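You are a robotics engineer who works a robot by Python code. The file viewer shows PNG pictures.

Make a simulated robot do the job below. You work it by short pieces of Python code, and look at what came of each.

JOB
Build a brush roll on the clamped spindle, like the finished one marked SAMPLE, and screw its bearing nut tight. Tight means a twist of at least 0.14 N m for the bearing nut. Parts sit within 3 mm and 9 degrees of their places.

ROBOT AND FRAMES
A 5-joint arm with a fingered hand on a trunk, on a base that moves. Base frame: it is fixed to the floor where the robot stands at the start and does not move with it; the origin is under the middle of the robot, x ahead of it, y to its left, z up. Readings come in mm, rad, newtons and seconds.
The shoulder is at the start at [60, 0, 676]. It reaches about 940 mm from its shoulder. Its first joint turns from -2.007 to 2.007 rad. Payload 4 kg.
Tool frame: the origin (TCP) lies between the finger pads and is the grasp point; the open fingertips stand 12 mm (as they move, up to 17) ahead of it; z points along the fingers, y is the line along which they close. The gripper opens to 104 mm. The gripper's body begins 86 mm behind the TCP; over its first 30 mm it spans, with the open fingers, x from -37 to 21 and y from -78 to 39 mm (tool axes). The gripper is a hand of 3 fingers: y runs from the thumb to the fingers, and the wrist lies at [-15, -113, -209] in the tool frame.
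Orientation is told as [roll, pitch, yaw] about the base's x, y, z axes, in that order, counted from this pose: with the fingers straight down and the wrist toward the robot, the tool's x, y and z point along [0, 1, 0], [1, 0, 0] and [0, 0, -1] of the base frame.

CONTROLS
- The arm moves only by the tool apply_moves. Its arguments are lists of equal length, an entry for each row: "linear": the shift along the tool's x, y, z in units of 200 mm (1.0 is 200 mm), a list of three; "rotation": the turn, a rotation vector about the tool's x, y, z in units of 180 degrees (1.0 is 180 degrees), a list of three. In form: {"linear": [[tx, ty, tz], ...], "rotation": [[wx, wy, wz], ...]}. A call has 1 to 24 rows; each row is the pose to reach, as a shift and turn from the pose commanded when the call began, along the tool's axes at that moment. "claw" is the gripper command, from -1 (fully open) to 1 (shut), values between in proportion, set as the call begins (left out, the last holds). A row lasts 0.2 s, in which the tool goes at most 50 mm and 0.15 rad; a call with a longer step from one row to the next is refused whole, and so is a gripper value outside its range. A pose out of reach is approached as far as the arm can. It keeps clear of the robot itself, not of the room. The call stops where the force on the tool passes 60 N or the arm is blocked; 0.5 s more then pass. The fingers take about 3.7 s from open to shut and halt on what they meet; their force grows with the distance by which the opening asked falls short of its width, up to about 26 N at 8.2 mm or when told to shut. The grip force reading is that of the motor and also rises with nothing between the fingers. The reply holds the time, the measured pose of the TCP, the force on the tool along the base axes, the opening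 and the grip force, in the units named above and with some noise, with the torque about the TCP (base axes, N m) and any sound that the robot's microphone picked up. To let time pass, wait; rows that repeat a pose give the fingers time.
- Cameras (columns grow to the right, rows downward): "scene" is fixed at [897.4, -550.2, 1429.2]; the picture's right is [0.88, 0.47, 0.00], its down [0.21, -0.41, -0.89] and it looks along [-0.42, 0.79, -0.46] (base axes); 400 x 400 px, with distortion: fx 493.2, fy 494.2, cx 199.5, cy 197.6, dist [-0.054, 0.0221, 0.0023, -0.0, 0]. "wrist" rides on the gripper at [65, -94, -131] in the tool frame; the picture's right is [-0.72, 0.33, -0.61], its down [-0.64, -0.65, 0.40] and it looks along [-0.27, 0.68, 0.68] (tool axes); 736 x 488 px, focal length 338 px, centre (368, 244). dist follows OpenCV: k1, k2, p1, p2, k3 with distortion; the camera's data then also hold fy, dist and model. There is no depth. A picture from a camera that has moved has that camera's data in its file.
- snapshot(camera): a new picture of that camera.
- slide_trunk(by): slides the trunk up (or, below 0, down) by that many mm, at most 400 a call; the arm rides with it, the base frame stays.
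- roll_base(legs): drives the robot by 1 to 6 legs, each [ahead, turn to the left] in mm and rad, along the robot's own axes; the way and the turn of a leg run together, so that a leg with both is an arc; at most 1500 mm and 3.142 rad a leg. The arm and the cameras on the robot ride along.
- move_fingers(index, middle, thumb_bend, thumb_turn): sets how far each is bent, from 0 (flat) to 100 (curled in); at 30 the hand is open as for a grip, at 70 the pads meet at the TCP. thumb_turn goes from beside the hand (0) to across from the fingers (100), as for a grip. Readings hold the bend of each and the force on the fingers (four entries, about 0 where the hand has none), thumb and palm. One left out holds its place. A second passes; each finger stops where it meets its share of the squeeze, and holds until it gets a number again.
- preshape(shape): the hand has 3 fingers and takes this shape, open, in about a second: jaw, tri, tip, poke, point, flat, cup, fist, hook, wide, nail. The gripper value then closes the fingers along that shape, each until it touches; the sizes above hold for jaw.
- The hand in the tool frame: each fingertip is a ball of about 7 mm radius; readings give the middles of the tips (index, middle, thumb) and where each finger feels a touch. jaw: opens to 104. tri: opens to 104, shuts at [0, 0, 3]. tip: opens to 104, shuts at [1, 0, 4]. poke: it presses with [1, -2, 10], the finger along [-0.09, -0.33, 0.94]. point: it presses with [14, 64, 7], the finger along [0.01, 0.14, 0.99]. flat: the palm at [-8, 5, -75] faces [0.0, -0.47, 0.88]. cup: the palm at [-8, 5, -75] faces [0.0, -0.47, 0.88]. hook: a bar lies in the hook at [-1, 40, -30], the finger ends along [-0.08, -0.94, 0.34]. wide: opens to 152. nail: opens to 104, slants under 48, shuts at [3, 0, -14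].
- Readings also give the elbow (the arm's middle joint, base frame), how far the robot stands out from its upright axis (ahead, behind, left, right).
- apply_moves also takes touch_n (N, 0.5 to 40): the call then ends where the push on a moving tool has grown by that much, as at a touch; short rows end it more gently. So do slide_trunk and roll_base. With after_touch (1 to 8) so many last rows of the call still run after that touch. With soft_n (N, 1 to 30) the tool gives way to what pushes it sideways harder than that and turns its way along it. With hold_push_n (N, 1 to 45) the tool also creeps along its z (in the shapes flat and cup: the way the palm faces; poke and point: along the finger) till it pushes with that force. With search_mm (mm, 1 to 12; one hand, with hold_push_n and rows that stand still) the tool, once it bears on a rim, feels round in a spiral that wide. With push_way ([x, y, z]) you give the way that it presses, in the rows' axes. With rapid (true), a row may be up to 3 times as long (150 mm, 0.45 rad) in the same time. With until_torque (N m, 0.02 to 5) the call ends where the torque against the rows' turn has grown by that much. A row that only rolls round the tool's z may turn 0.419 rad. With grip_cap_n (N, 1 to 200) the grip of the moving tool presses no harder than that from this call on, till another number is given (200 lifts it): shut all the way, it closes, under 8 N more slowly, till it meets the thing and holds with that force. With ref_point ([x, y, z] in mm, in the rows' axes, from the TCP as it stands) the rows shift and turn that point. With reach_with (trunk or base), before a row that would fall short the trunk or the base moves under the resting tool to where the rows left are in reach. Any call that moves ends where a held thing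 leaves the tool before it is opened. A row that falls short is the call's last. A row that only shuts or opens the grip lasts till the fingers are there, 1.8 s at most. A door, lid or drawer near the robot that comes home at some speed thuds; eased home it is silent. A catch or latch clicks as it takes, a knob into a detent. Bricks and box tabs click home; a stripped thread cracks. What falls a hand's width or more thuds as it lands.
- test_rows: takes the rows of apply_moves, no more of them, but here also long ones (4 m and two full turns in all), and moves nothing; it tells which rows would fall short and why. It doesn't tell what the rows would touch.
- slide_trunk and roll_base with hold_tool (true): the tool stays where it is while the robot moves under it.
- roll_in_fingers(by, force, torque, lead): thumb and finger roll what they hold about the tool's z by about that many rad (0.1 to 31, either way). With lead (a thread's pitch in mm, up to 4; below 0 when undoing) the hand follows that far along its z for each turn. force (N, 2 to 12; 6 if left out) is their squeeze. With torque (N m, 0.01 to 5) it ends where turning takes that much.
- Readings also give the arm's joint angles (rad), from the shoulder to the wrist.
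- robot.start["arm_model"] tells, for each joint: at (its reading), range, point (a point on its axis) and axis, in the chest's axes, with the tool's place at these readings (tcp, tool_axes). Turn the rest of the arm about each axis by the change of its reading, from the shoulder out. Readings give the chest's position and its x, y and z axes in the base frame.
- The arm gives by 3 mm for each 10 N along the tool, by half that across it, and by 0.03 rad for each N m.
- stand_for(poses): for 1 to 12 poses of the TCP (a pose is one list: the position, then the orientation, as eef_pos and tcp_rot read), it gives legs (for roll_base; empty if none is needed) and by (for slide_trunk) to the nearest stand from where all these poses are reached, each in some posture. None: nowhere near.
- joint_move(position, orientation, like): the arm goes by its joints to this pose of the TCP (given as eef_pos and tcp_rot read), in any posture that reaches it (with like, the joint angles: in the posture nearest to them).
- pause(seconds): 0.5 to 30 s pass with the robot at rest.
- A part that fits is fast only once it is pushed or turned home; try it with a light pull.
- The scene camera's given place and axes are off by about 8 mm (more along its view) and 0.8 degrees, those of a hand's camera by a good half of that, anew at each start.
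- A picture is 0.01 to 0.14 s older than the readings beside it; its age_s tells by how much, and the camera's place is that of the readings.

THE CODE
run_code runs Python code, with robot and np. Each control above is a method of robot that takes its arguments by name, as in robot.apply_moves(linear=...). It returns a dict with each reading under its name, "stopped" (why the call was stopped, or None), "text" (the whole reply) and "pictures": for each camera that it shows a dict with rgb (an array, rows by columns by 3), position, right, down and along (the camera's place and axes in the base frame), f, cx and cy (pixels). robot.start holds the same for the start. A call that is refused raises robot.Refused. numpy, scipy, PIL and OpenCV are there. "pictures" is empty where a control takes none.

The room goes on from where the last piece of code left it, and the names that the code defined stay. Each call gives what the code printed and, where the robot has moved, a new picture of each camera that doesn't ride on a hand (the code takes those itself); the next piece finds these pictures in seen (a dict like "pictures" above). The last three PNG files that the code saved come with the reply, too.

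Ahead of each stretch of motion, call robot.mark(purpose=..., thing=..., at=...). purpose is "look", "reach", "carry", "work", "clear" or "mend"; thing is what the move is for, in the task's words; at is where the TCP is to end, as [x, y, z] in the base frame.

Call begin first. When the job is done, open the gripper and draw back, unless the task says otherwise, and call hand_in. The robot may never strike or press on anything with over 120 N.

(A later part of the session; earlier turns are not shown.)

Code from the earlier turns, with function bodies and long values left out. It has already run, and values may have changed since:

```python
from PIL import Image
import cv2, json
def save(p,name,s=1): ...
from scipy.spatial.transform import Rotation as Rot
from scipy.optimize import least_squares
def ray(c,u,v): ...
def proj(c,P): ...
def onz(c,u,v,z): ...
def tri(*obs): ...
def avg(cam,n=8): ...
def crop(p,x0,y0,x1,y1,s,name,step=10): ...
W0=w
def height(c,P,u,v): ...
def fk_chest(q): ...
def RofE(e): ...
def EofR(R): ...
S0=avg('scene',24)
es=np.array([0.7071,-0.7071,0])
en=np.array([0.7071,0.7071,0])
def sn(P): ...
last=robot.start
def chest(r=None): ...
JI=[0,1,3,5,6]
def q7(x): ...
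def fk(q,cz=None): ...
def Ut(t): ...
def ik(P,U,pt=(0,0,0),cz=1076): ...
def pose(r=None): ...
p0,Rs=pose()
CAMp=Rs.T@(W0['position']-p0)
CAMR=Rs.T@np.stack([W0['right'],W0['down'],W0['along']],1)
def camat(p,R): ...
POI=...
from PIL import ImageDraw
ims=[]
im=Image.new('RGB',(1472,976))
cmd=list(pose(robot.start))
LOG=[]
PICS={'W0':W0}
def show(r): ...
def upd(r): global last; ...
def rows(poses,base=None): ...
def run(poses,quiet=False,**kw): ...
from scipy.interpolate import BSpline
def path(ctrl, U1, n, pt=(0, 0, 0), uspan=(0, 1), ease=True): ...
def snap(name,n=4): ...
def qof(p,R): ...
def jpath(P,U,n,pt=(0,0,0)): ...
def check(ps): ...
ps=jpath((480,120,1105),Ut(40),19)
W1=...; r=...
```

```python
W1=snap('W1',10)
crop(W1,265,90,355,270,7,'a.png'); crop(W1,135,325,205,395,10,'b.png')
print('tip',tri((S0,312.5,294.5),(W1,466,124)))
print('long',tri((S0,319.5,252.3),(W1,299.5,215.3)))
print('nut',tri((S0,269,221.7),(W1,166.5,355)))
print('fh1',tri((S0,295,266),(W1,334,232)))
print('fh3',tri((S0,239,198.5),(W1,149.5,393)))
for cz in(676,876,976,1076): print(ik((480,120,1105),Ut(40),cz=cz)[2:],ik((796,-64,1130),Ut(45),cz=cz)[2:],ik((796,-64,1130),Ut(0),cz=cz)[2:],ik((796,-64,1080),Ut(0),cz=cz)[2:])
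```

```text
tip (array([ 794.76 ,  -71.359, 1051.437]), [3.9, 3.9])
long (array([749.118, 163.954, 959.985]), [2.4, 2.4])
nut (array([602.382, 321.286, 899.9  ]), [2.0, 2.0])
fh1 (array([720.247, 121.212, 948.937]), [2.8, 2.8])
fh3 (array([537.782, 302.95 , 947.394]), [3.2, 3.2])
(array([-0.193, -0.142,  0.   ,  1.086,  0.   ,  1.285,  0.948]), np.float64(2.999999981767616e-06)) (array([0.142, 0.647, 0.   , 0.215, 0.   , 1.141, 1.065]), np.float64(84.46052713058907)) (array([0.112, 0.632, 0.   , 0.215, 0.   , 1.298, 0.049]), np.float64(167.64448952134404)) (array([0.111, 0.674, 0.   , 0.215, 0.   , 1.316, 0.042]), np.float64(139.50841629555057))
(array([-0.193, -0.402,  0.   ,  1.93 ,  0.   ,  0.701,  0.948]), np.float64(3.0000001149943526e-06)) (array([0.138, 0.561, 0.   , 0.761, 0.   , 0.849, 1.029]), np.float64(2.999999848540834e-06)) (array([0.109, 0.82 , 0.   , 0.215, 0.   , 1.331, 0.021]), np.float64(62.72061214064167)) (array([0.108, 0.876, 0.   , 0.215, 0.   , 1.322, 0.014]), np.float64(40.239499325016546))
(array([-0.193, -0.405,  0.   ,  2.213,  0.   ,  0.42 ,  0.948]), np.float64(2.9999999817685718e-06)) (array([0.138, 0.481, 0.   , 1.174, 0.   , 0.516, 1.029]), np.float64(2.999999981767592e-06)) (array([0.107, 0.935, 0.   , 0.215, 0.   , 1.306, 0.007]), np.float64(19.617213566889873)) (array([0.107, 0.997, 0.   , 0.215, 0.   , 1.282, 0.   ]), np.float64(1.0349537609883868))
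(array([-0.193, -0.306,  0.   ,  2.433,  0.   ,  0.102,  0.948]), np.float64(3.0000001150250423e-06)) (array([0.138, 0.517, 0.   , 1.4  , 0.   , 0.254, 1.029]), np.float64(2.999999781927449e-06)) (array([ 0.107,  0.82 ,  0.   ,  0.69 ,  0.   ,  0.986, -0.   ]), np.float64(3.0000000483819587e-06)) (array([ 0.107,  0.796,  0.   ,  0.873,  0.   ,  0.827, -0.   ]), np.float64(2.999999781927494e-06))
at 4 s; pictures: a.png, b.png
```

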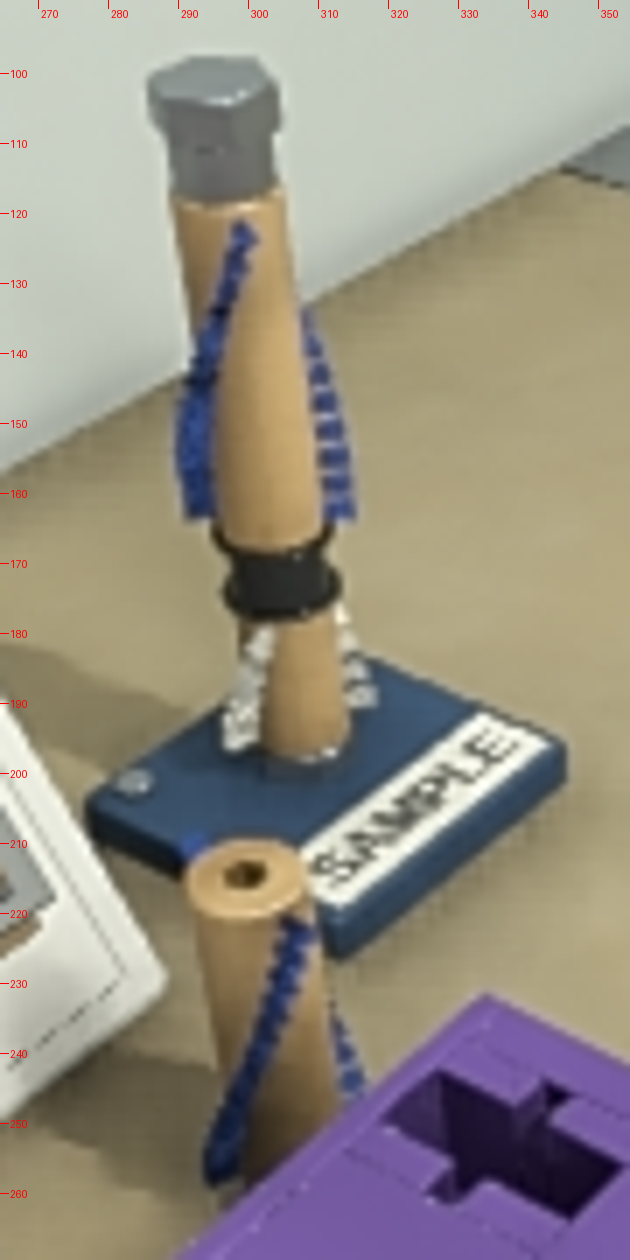

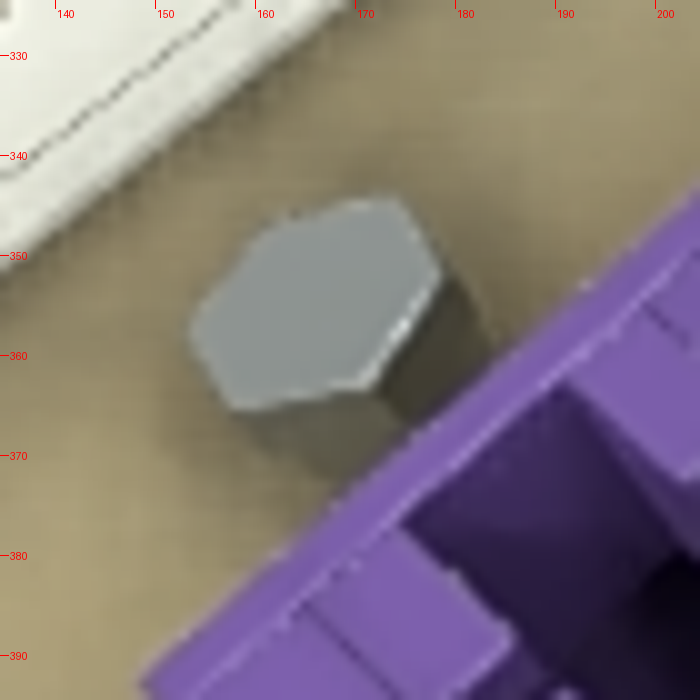

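```python
ps=path([(645,22,1005)],Ut(45),9)
print(qof(*ps[-1]),fk(qof(*ps[-1]))[2][3:6])
if check(ps):
    r=run(ps)
    W2=snap('W2',8);S2=avg('scene',8);save(W2,'a.png',2);save(S2,'b.png',3)
```

```text
[0.027 0.071 0.    1.23  0.    0.871 1.029] [array([ 121.165,   -1.987, 1011.482]), array([ 220.478,   -4.651, 1077.774]), array([ 452.743,  -10.912, 1142.298])]
32.9 0.044 every row is in reach
fingertips at the last pose, as now bent (base frame): [[690.0, -15.0, 1008.0], [683.0, -24.0, 996.0], [603.0, 64.0, 1005.0]]
{'stopped': None, 'time': 6.6, 'eef_pos': [645.3, 23.0, 1005.6], 'tcp_rot': [0.783, -0.002, -0.777], 'wrist_force': [0.2, -0.4, -0.7], 'moment': [0.0, 0.02, 0.0], 'gripper_width': 103.5, 'grip_force': 0.1, 'finger forces': [0.1, 0.0, 0.0, 0.0, 0.1, 0.1], 'fingertips': [[6.5, 57.2, 3.4], [-11.0, 58.9, 3.6], [-0.5, -59.2, 1.7]], 'bend': [30.0, 30.0, 30.0, 97.0], 'joint angles': [0.026, 0.07, 0.0, 1.227, 0.0, 0.876, 1.025], 'chest position': [0.0, -0.3, 675.5]}
{"joints allow a turn about the tool's z of": [0.0, 0.0]}
cmd [ 645.   22. 1005.] [ 0.785  0.    -0.78 ]
at 7 s; pictures: scene, a.png, b.png
```

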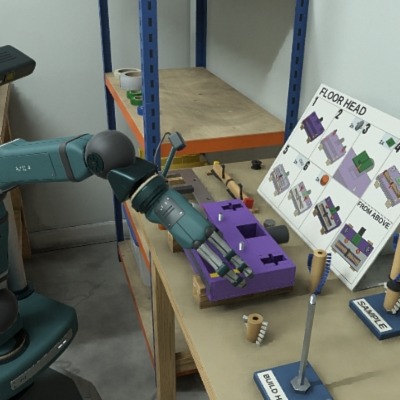

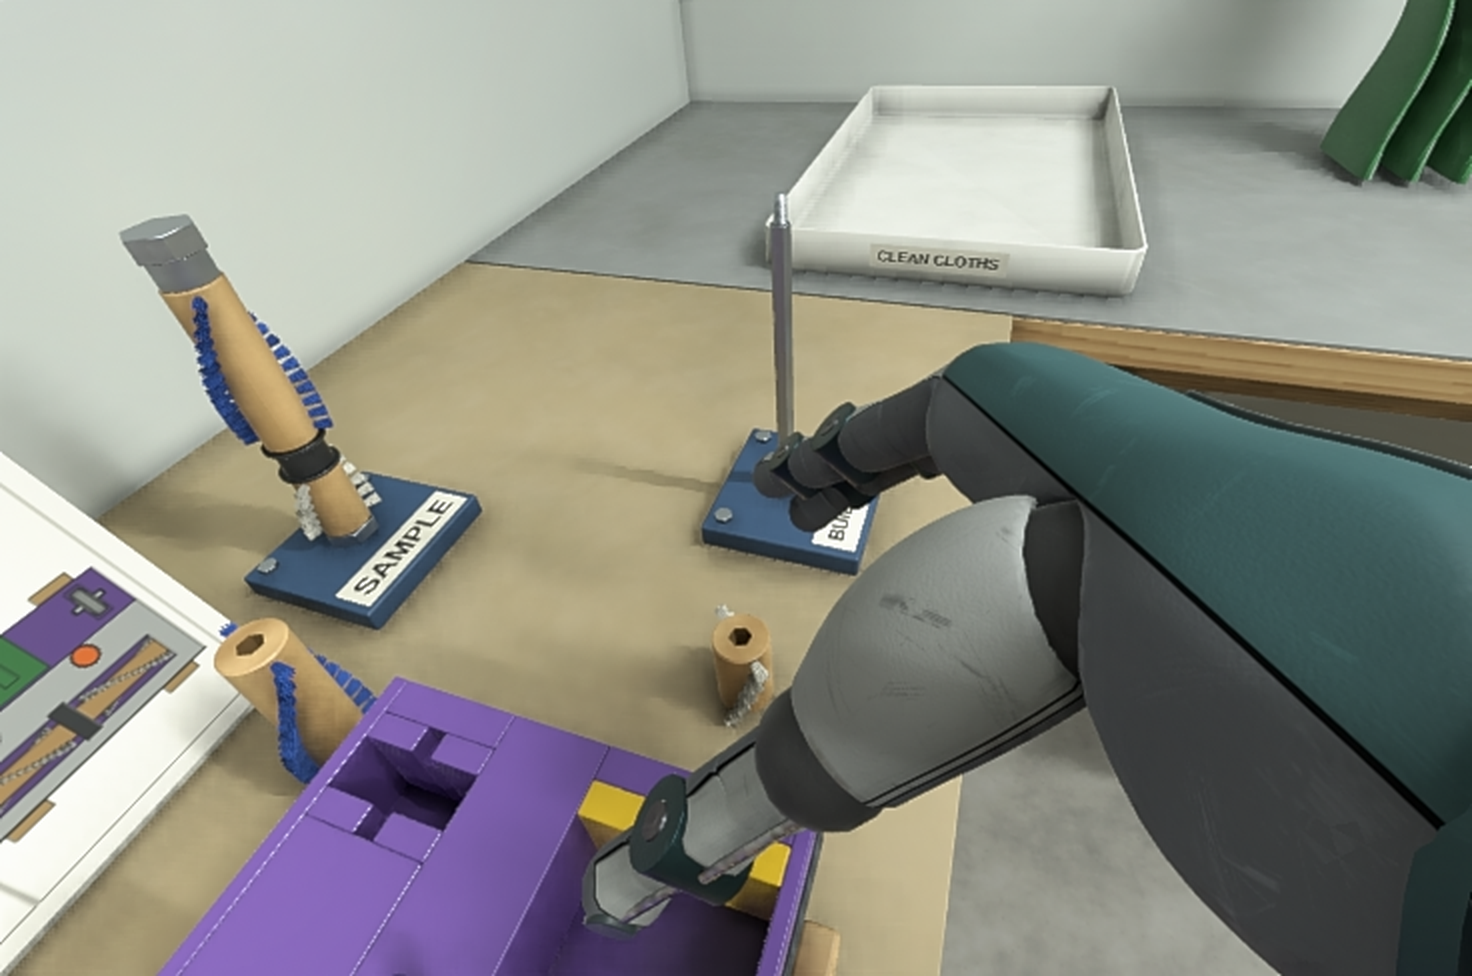

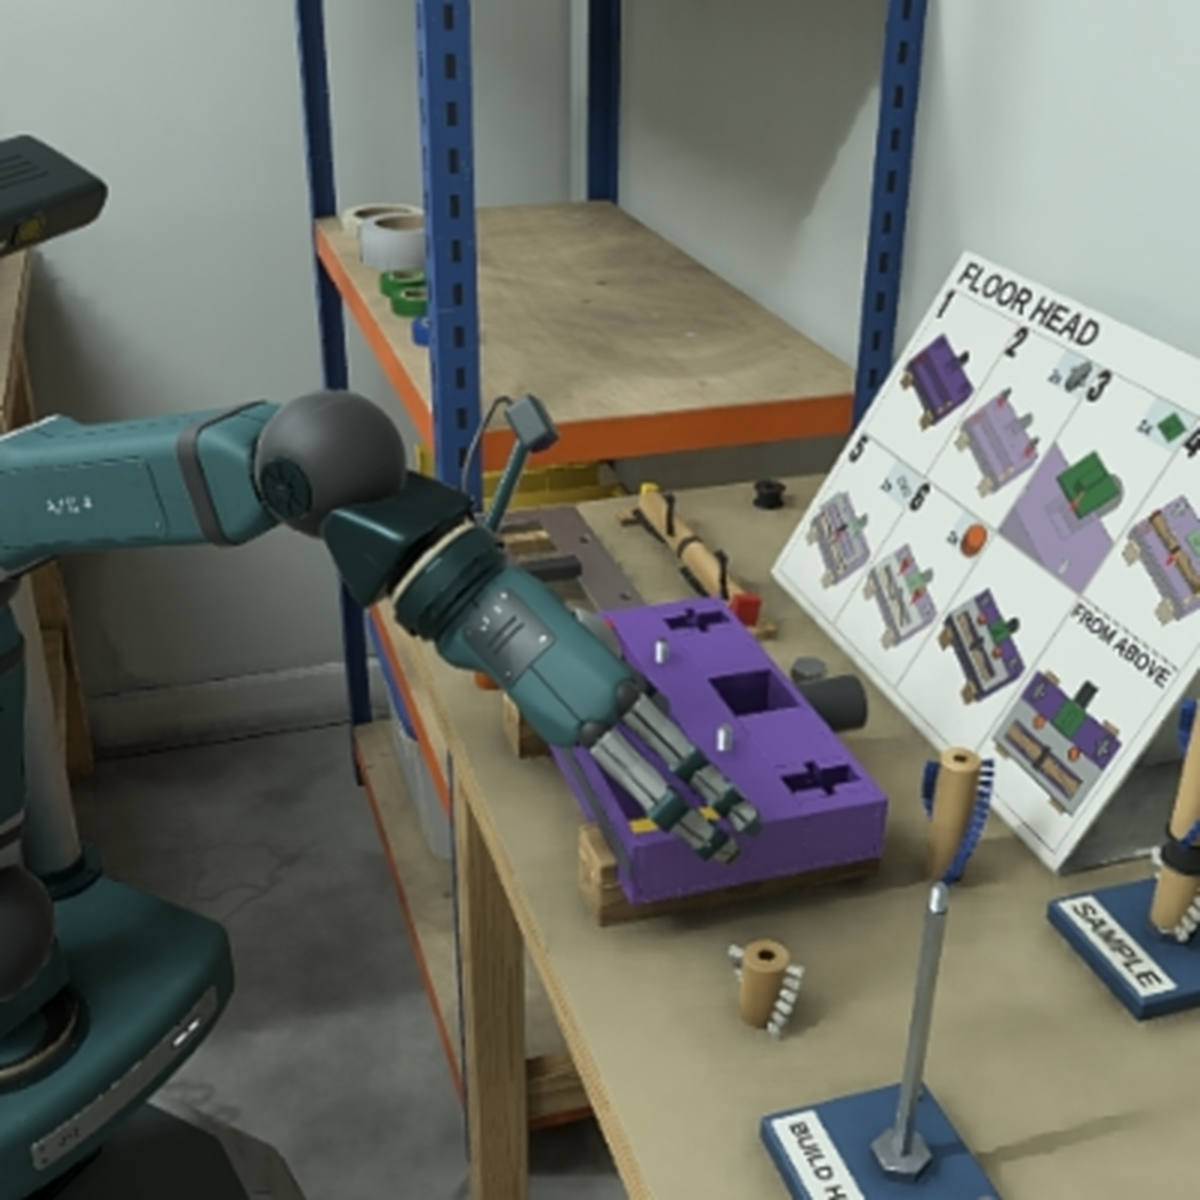

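```python
W2=snap('W2',16)
def sheet(items,name,cols=3):
    ims=[crop(p,x0,y0,x1,y1,s,'/tmp/t.bmp',st) for p,x0,y0,x1,y1,s,st in items]
    w_=max(i.width for i in ims);h_=max(i.height for i in ims)
    im=Image.new('RGB',(w_*min(cols,len(ims)),h_*((len(ims)+cols-1)//cols)))
    for i,x in enumerate(ims): im.paste(x,(w_*(i%cols),h_*(i//cols)))
    im.save(name)
sheet([(W2,345,295,395,370,12,5),(W2,100,300,160,375,10,5)],'a.png')
sheet([(W2,370,90,412,170,12,5),(W2,345,190,445,295,9,10)],'b.png')
crop(W2,50,100,250,320,6,'c.png')
```

```text
at 7 s; pictures: a.png, b.png, c.png
```

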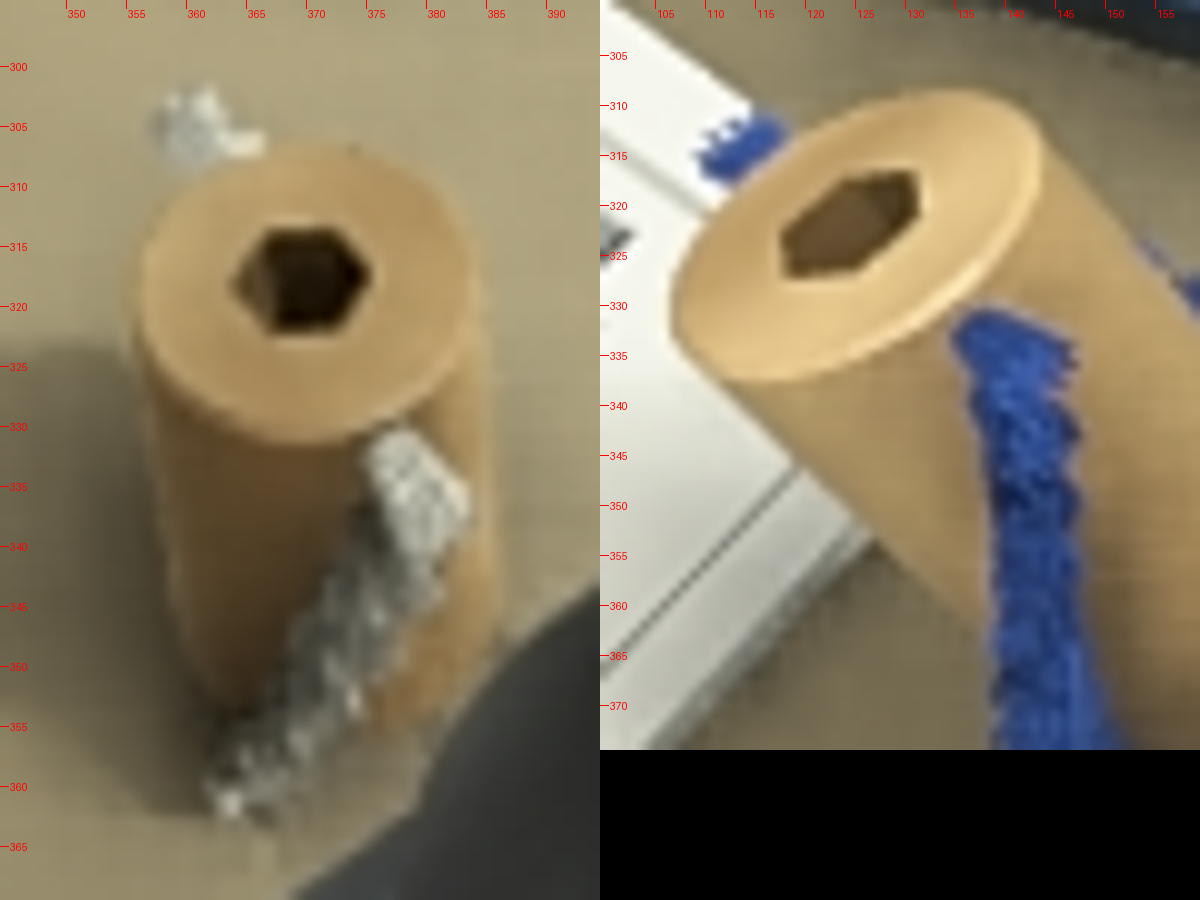

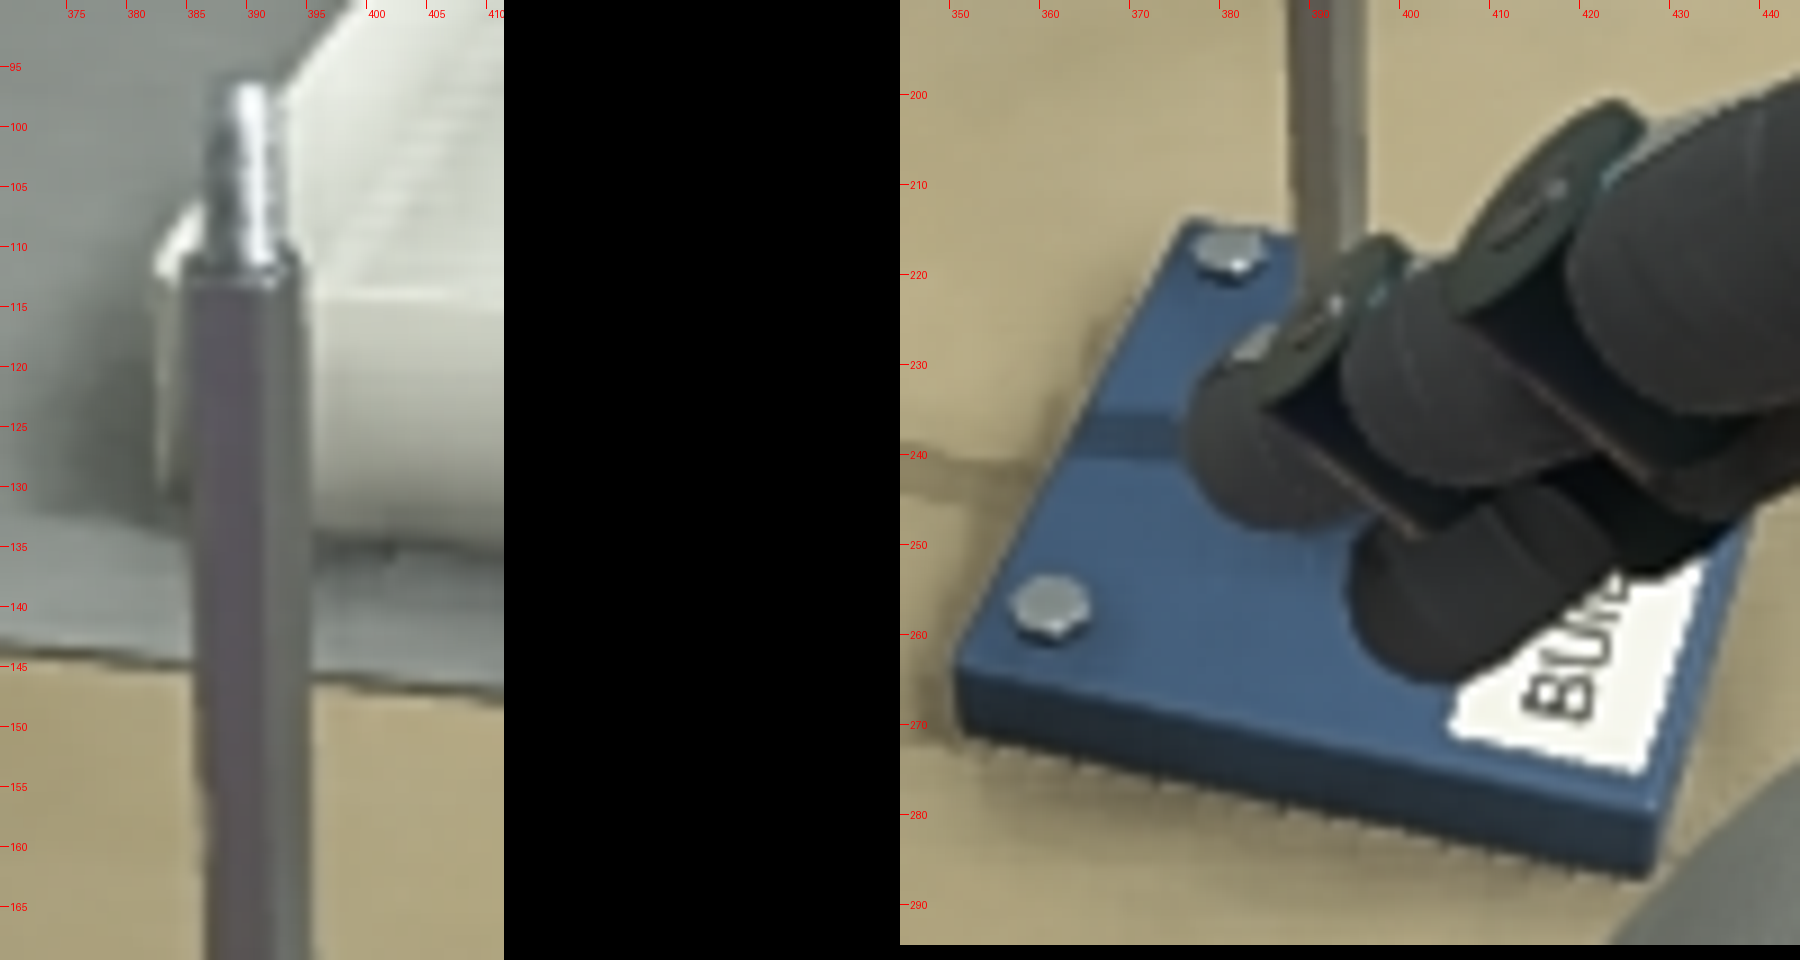

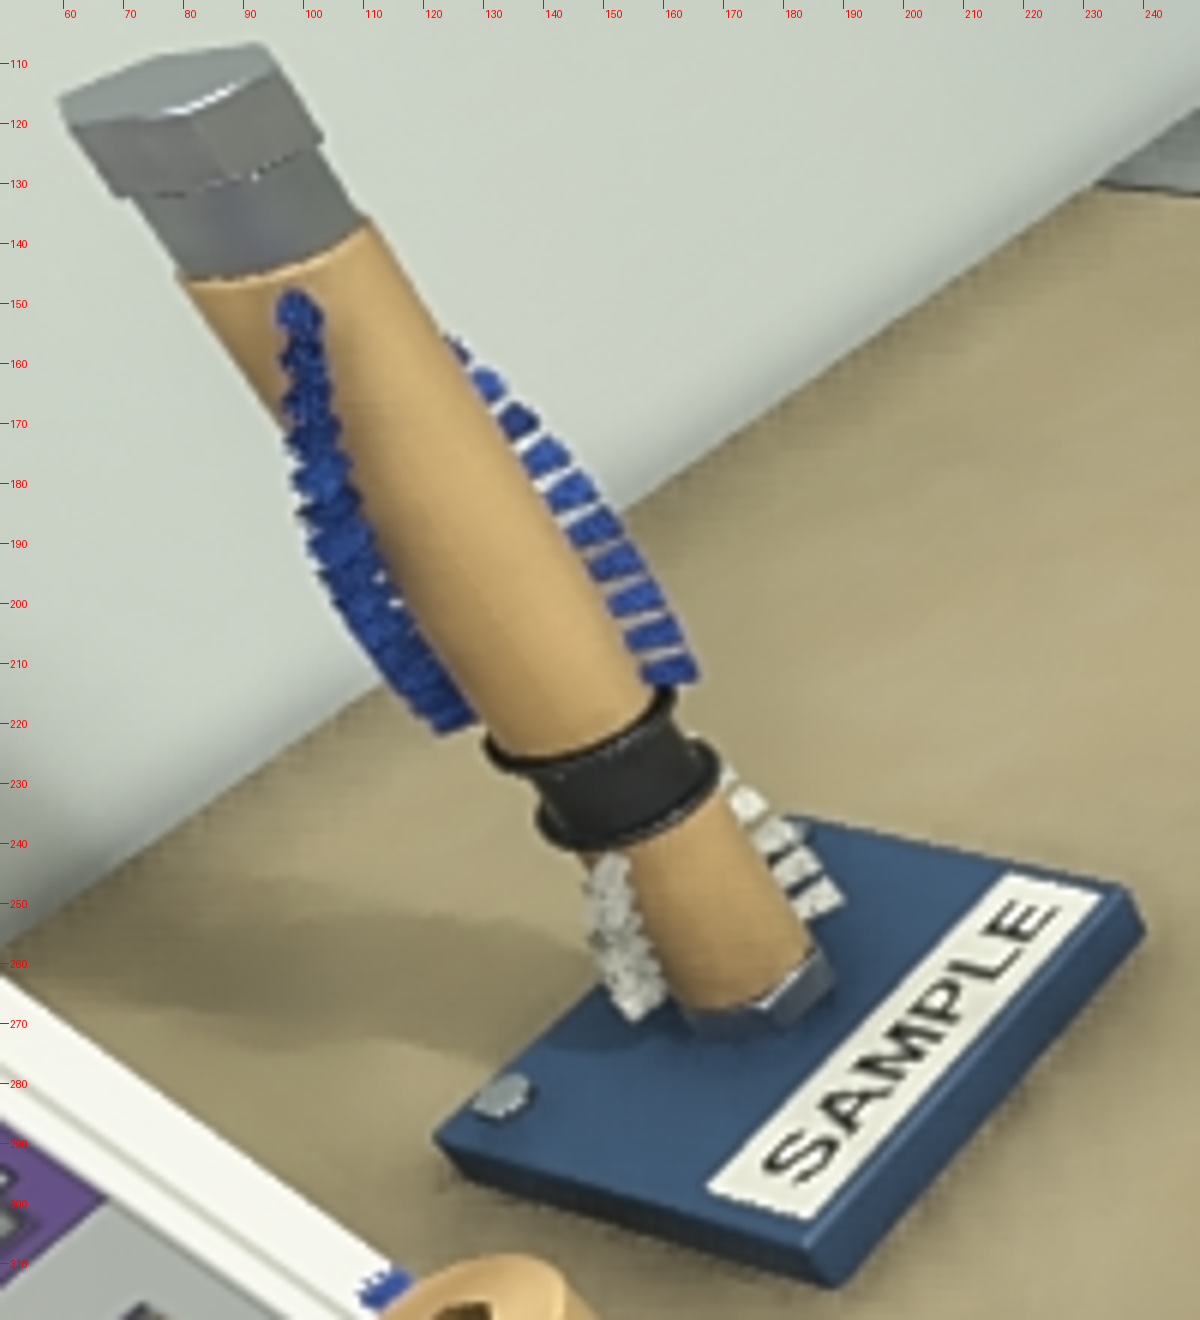

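```python
W0['state']={k:v for k,v in robot.start.items() if k!='pictures'}
PICS['S']=S0
def Cm(c):
    M=np.stack([c['right'],c['down'],c['along']],1);U,_,Vt=np.linalg.svd(M);return U@Vt
for k in('W0','W1','W2'):
    c=PICS[k];p,R=pose(c['state']);print(k,R.T@(c['position']-p),Rot.from_matrix(R.T@Cm(c)).as_rotvec())
    p2,R2,_=fk(np.array(c['state']['joint angles']));print('   fk',p2-p,Rot.from_matrix(R2@R.T).as_rotvec())
    if 'cmd' in c: p,R=c['cmd'];print('   cmd',R.T@(c['position']-p),Rot.from_matrix(R.T@Cm(c)).as_rotvec())
CAL=dict(w=np.zeros(6),s=np.zeros(6),per={},f=0.)
def cal(k,CAL_=None):
    K=CAL_ or CAL
    c=PICS[k] if isinstance(k,str) else k;d=dict(c);C=Cm(c);pos=np.array(c['position'],float)
    if 'dist' in c: x=K['s']
    else:
        x=K['w'];d['cx']=367.5;d['cy']=243.5;d['f']=c['f']+K['f']
    pos=pos+C@x[:3];C=C@Rot.from_rotvec(x[3:]).as_matrix()
    if isinstance(k,str) and k in K['per']:
        y=K['per'][k];pos=pos+y[:3];C=Rot.from_rotvec(y[3:]).as_matrix()@C
    d.update(position=pos,right=C[:,0],down=C[:,1],along=C[:,2]);return d
def rect(c,P,a,b,half,res):
    n=int(round(half/res));g=np.arange(-n,n+1)*res;X,Y=np.meshgrid(g,g)
    Q=np.array(P,float)+X.reshape(-1,1)*np.array(a)+Y.reshape(-1,1)*np.array(b);uv=proj(c,Q).reshape(X.shape+(2,)).astype('float32')
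    return cv2.remap(np.asarray(c['rgb'],'float32'),uv[...,0],uv[...,1],cv2.INTER_CUBIC)
A=tri((S0,352,291),(W1,288,231));B=tri((S0,324.3,180),(W0,484,435),(W1,85,246));Cc=tri((S0,345,240),(W1,249.5,210.5));D=tri((S0,357.3,250.5),(W1,249.5,210.5),(W2,43,328));print(A,B,D)
print(tri((S0,390.3,142.3),(W0,568,423),(W1,93.5,96.5)))
```

```text
W0 [  64.975  -94.224 -132.316] [-0.68   0.835  2.345]
   fk [-0.893 -1.666  0.188] [ 0.    -0.001 -0.   ]
W1 [  64.941  -94.604 -129.713] [-0.676  0.835  2.345]
   fk [-0.572  0.764 -0.176] [ 0.002 -0.001  0.   ]
   cmd [  64.052  -95.144 -129.925] [-0.674  0.839  2.342]
W2 [  64.714  -94.096 -131.967] [-0.68   0.833  2.344]
   fk [-1.313 -0.451 -0.031] [-0.     0.002 -0.   ]
   cmd [  65.741  -94.7   -131.683] [-0.68   0.832  2.34 ]
(array([810.066, 190.357, 882.028]), [1.8, 1.8]) (array([693.851, 389.982, 990.976]), [0.5, 1.0, 1.4]) (array([801.126, 237.599, 935.849]), [2.8, 0.6, 2.2])
(array([ 811.652,  365.678, 1105.553]), [0.9, 2.5, 2.2])
at 7 s; pictures: none, as the robot has not moved
```

```python
CAMp=np.array([64.9,-94.2,-131.2]);CAMR=Rot.from_rotvec([-0.6787,0.8343,2.3447]).as_matrix()
def toolof(k):
    c=PICS[k];R=Cm(c)@CAMR.T;p=c['position']-R@CAMp
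    if k in CAL['per']:
        y=CAL['per'][k];Q=Rot.from_rotvec(y[3:]).as_matrix();p=c['position']+y[:3]+Q@(p-c['position']);R=Q@R
    return p,R
bp=np.array([[810,190.4,882],[693.9,390,991],[801.1,237.6,935.8],[811.7,365.7,1105.6]])
bn=np.linalg.svd(bp-bp.mean(0))[2][2];bn*=np.sign(bn[2]);ba=np.cross([0,0,1],bn);ba/=np.linalg.norm(ba);ba*=np.sign(ba@es);bb=np.cross(ba,bn);bb*=-np.sign(bb[2]);print(bn,ba,bb)
B0=bp[1]
ims=[rect(cal(k),B0,ba,bb,230,0.7) for k in('S','W0','W1','W2')]
Image.fromarray(np.clip(np.vstack([np.hstack(ims[:2]),np.hstack(ims[2:])]),0,255).astype('uint8')).save('a.png')
ims=[rect(cal(k),(570,160,948),es,-en,180,0.55) for k in('S','W1','W2')]
Image.fromarray(np.clip(np.hstack(ims),0,255).astype('uint8')).save('b.png')
ims=[rect(cal(k),(830,40,889),es,-en,180,0.55) for k in('S','W1','W2')]
Image.fromarray(np.clip(np.hstack(ims),0,255).astype('uint8')).save('c.png')
```

```text
[-0.61  -0.619  0.494] [ 0.712 -0.702  0.   ] [-0.347 -0.352 -0.869]
at 7 s; pictures: a.png, b.png, c.png
```

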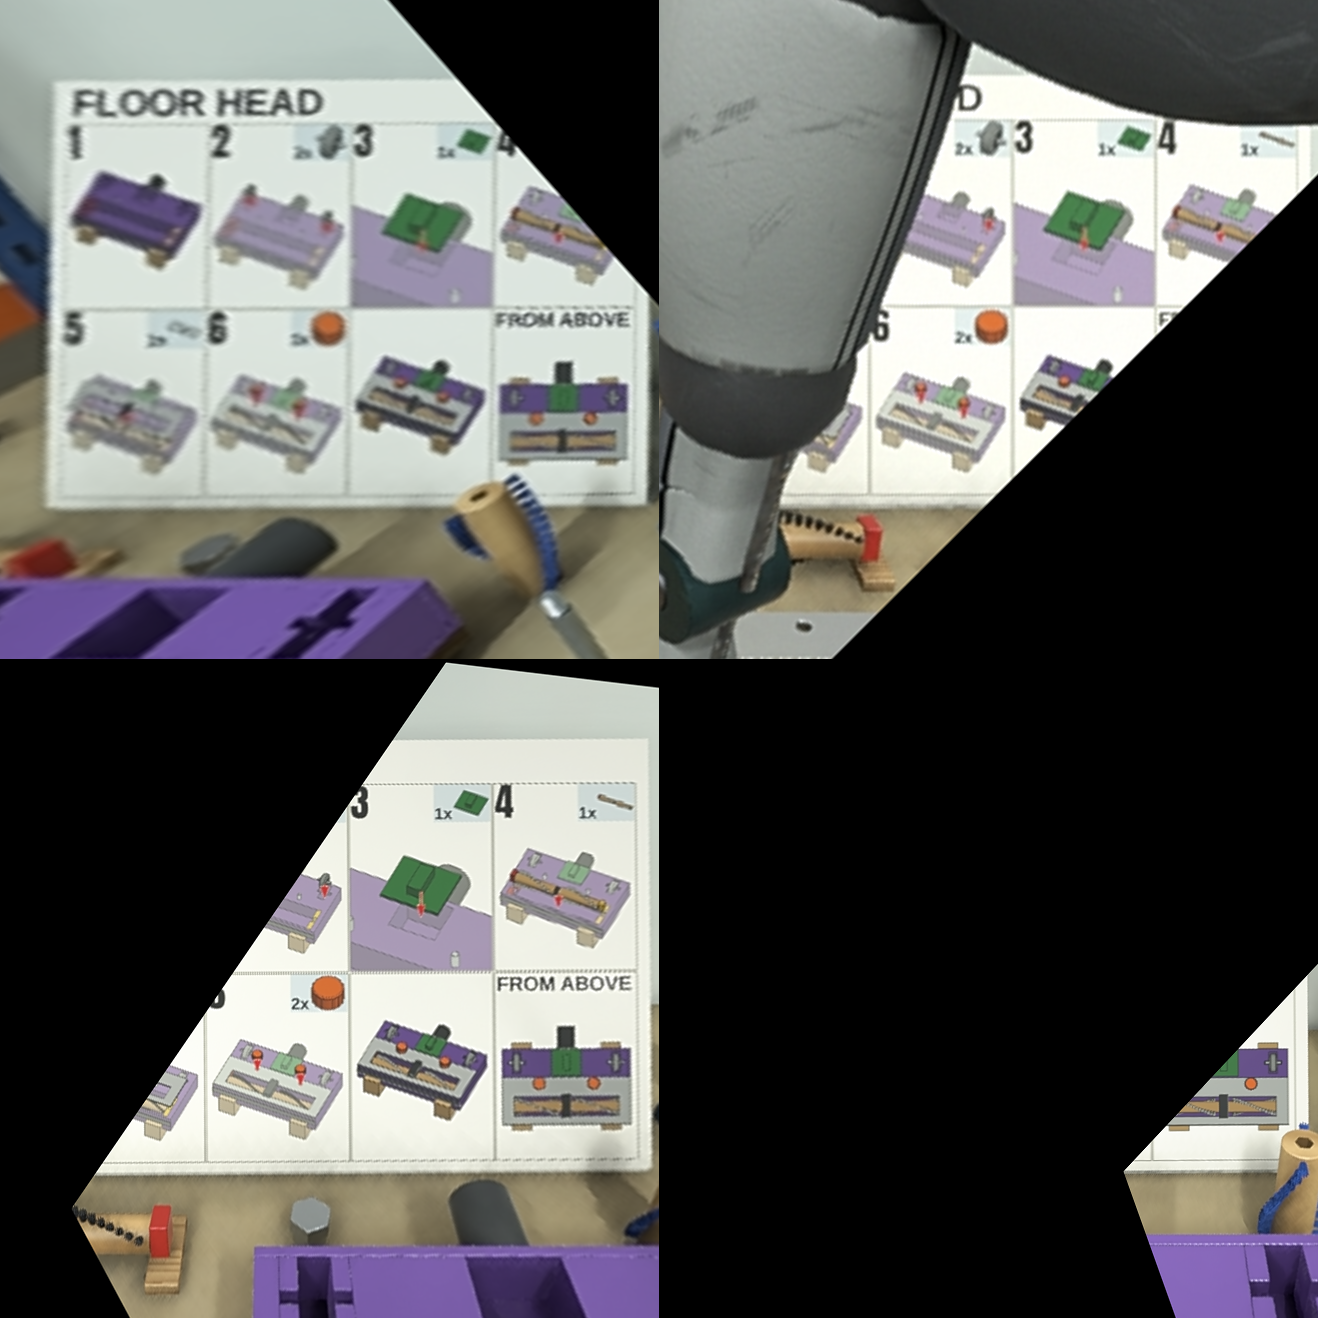

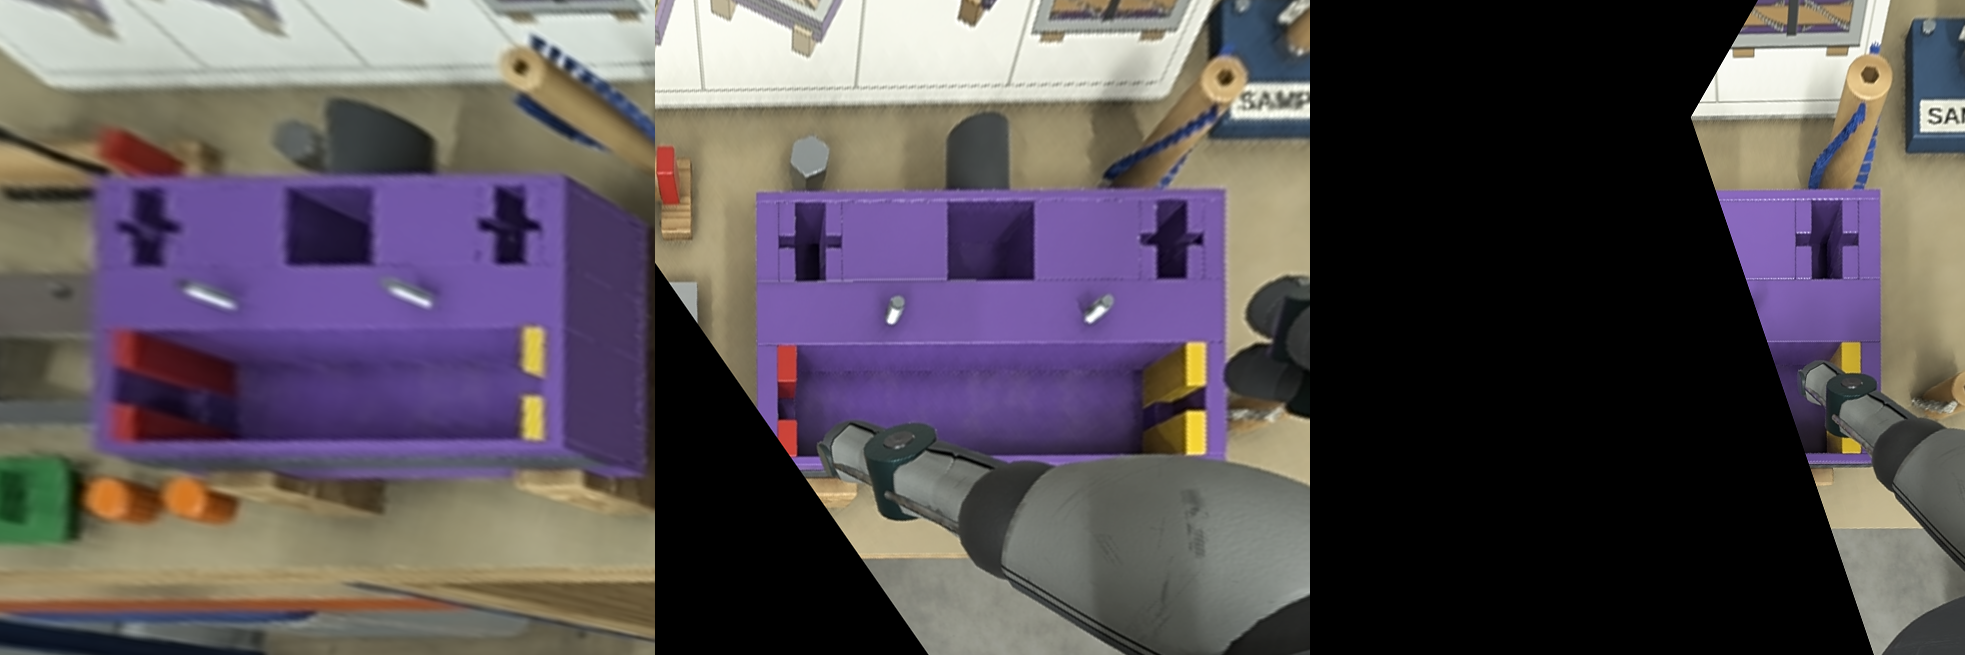

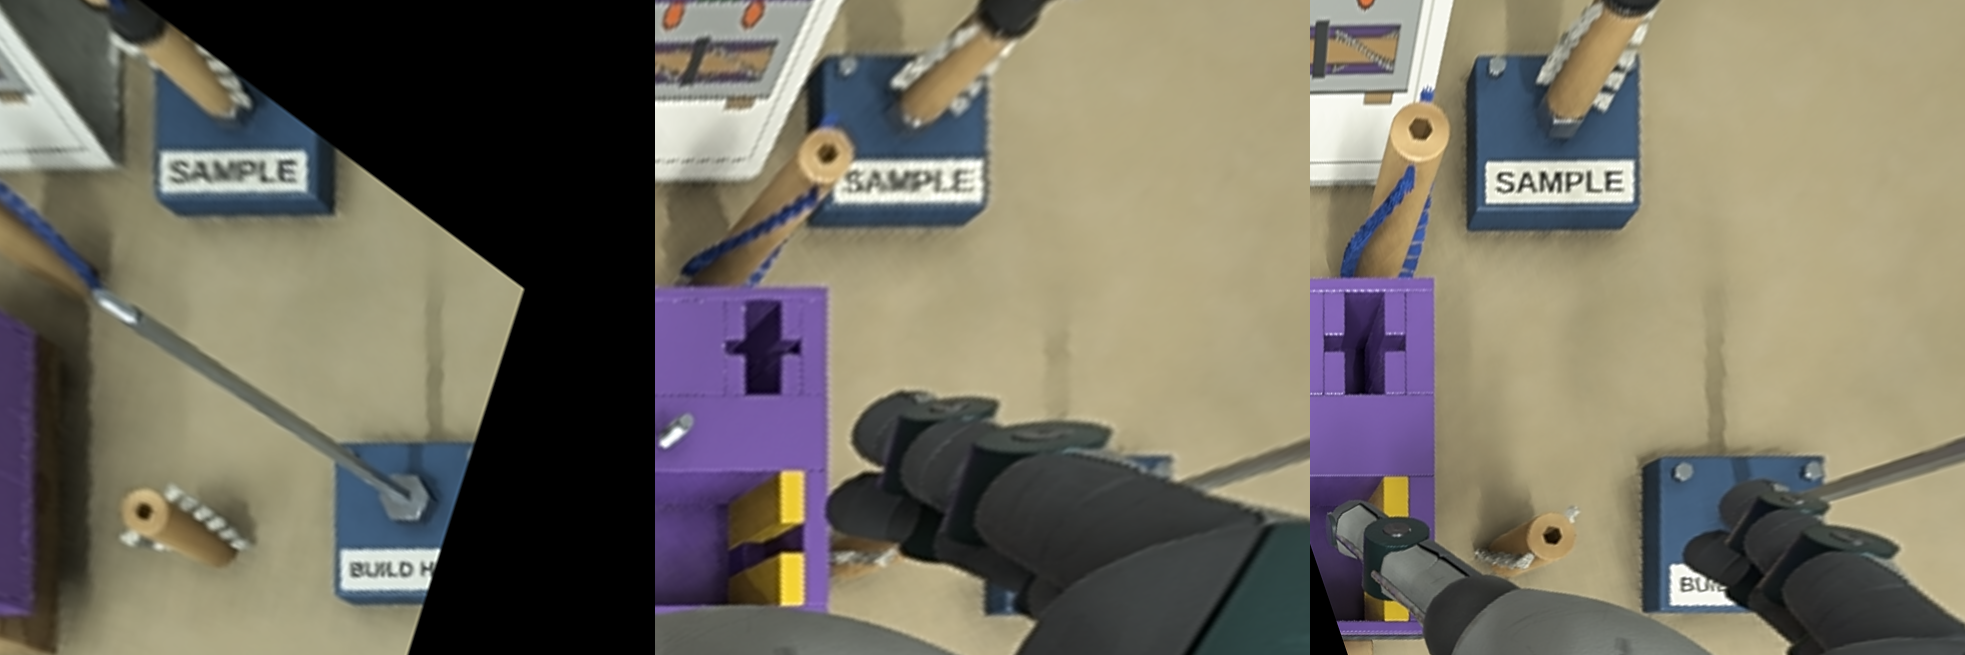

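```python
OBS={}; FEAT={}; PT={}
def match(ref,k,P,a,b,half,srch=12,res=0.5,blur=1.6):
    cr,ck=cal(ref),cal(k)
    T=cv2.GaussianBlur(rect(cr,P,a,b,half,res),(0,0),blur);I=cv2.GaussianBlur(rect(ck,P,a,b,half+srch,res),(0,0),blur)
    M=cv2.matchTemplate(I,T,cv2.TM_CCOEFF_NORMED);_,v,_,(x,y)=cv2.minMaxLoc(M);n=M.shape[0]
    if x in(0,n-1) or y in(0,n-1): return None,0
    dx=(M[y,x-1]-M[y,x+1])/(2*(M[y,x-1]-2*M[y,x]+M[y,x+1]));dy=(M[y-1,x]-M[y+1,x])/(2*(M[y-1,x]-2*M[y,x]+M[y+1,x]))
    Q=np.array(P)+(x+dx-n//2)*res*np.array(a)+(y+dy-n//2)*res*np.array(b)
    H,W_=np.asarray(ck['rgb']).shape[:2]
    cs=proj(ck,[Q+i*half*np.array(a)+j*half*np.array(b) for i in(-1,1) for j in(-1,1)])
    if cs.min()<0 or cs[:,0].max()>W_-1 or cs[:,1].max()>H-1 or (Q-ck['position'])@ck['along']<20: return None,0
    return proj(ck,Q),v
def feat(name,ref,P,a,b,half,views,grp=None,thr=0.86):
    FEAT[name]=(ref,np.array(a),np.array(b),half,grp);PT[name]=np.array(P,float);OBS[name]={ref:proj(cal(ref),P)};o=[]
    for k in views:
        uv,v=match(ref,k,P,a,b,half);o.append((k,round(v,2)))
        if v>thr: OBS[name][k]=uv
    print(name,o)
for i,(x,y,h,vs) in enumerate([(460,148,20,'S W0'),(425,232,28,'S W0'),(320,338,20,'S W0'),(275,420,30,'S W0'),(395,395,20,'S W0'),(445,425,22,'S'),(540,230,22,'S W0'),(298,268,18,'S W0'),(590,432,17,'S W2'),(558,450,12,'S W2'),(610,405,13,'S W2'),(565,327,20,'S'),(160,462,14,'S'),(600,148,16,'W0')]):
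    feat(f'b{i}','W1',B0+(x-329)*.7*ba+(y-329)*.7*bb,ba,bb,h,vs.split(),'board')
for i,(x,y,h,vs) in enumerate([(155,240,24,'S'),(336,240,27,'S'),(517,240,24,'S W2')]):
    feat(f'f{i}','W1',np.array([570,160,948])+(x-327)*.55*es-(y-327)*.55*en,es,-en,h,vs.split(),'fh',0.8)
for i,(x,y,h,vs) in enumerate([(215,183,13,'S W1'),(250,183,13,'S W1'),(297,183,13,'S W1'),(372,588,9,'S')]):
    feat(f'l{i}','W2',np.array([830,40,889])+(x-327)*.55*es-(y-327)*.55*en,es,-en,h,vs.split(),'lab',0.8)
def man(name,**o):
    OBS.setdefault(name,{}).update({k:np.array(v,float) for k,v in o.items()})
    if len(OBS[name])>1: PT[name],e=tri(*[(cal(k),*v) for k,v in OBS[name].items()]);print(name,PT[name],e)
man('short',S=(254.8,317.8),W2=(369.6,317.8))
man('long',S=(319.5,252.3),W1=(299.4,214.4),W2=(124.4,321.9))
man('nut',S=(269,221.7),W1=(166,354.8))
man('samtop',W1=(294.6,100.8),W2=(77,113.2))
P,_=tri((W1,525.5,150),(W2,469,130));feat('cloth','W2',P,-en,(0,0,-1),12,['W1'],None,0.6)
sheet([(W1,450,115,480,150,14,5),(S0,298,285,328,320,14,5),(W0,315,320,345,355,14,5),(S0,242,150,272,185,14,5),(S0,285,365,315,400,14,5),(W2,372,222,422,272,10,5)],'a.png')
```

```text
b0 [('S', 0), ('W0', 0.99)]
b1 [('S', 0.99), ('W0', 0.99)]
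b2 [('S', 0.98), ('W0', 0.99)]
b3 [('S', 0.96), ('W0', 0.99)]
b4 [('S', 0.96), ('W0', 0)]
b5 [('S', 0.97)]
b6 [('S', 0), ('W0', 0)]
b7 [('S', 0.85), ('W0', 0.86)]
b8 [('S', 0.97), ('W2', 0.98)]
b9 [('S', 0.98), ('W2', 0.98)]
b10 [('S', 0.96), ('W2', 0.98)]
b11 [('S', 0.92)]
b12 [('S', 0.88)]
b13 [('W0', 0.59)]
f0 [('S', 0.93)]
f1 [('S', 0.94)]
f2 [('S', 0.97), ('W2', 0.98)]
l0 [('S', 0.92), ('W1', 0.92)]
l1 [('S', 0.89), ('W1', 0.9)]
l2 [('S', 0.94), ('W1', 0.94)]
l3 [('S', 0.93)]
short [697.576   1.714 921.179] [3.2, 3.2]
long [748.867 163.046 959.503] [3.4, 1.4, 2.0]
nut [602.262 321.428 899.686] [2.1, 2.1]
samtop [ 875.885  151.356 1061.214] [0.5, 0.5]
cloth [('W1', 0.89)]
at 7 s; pictures: a.png
```

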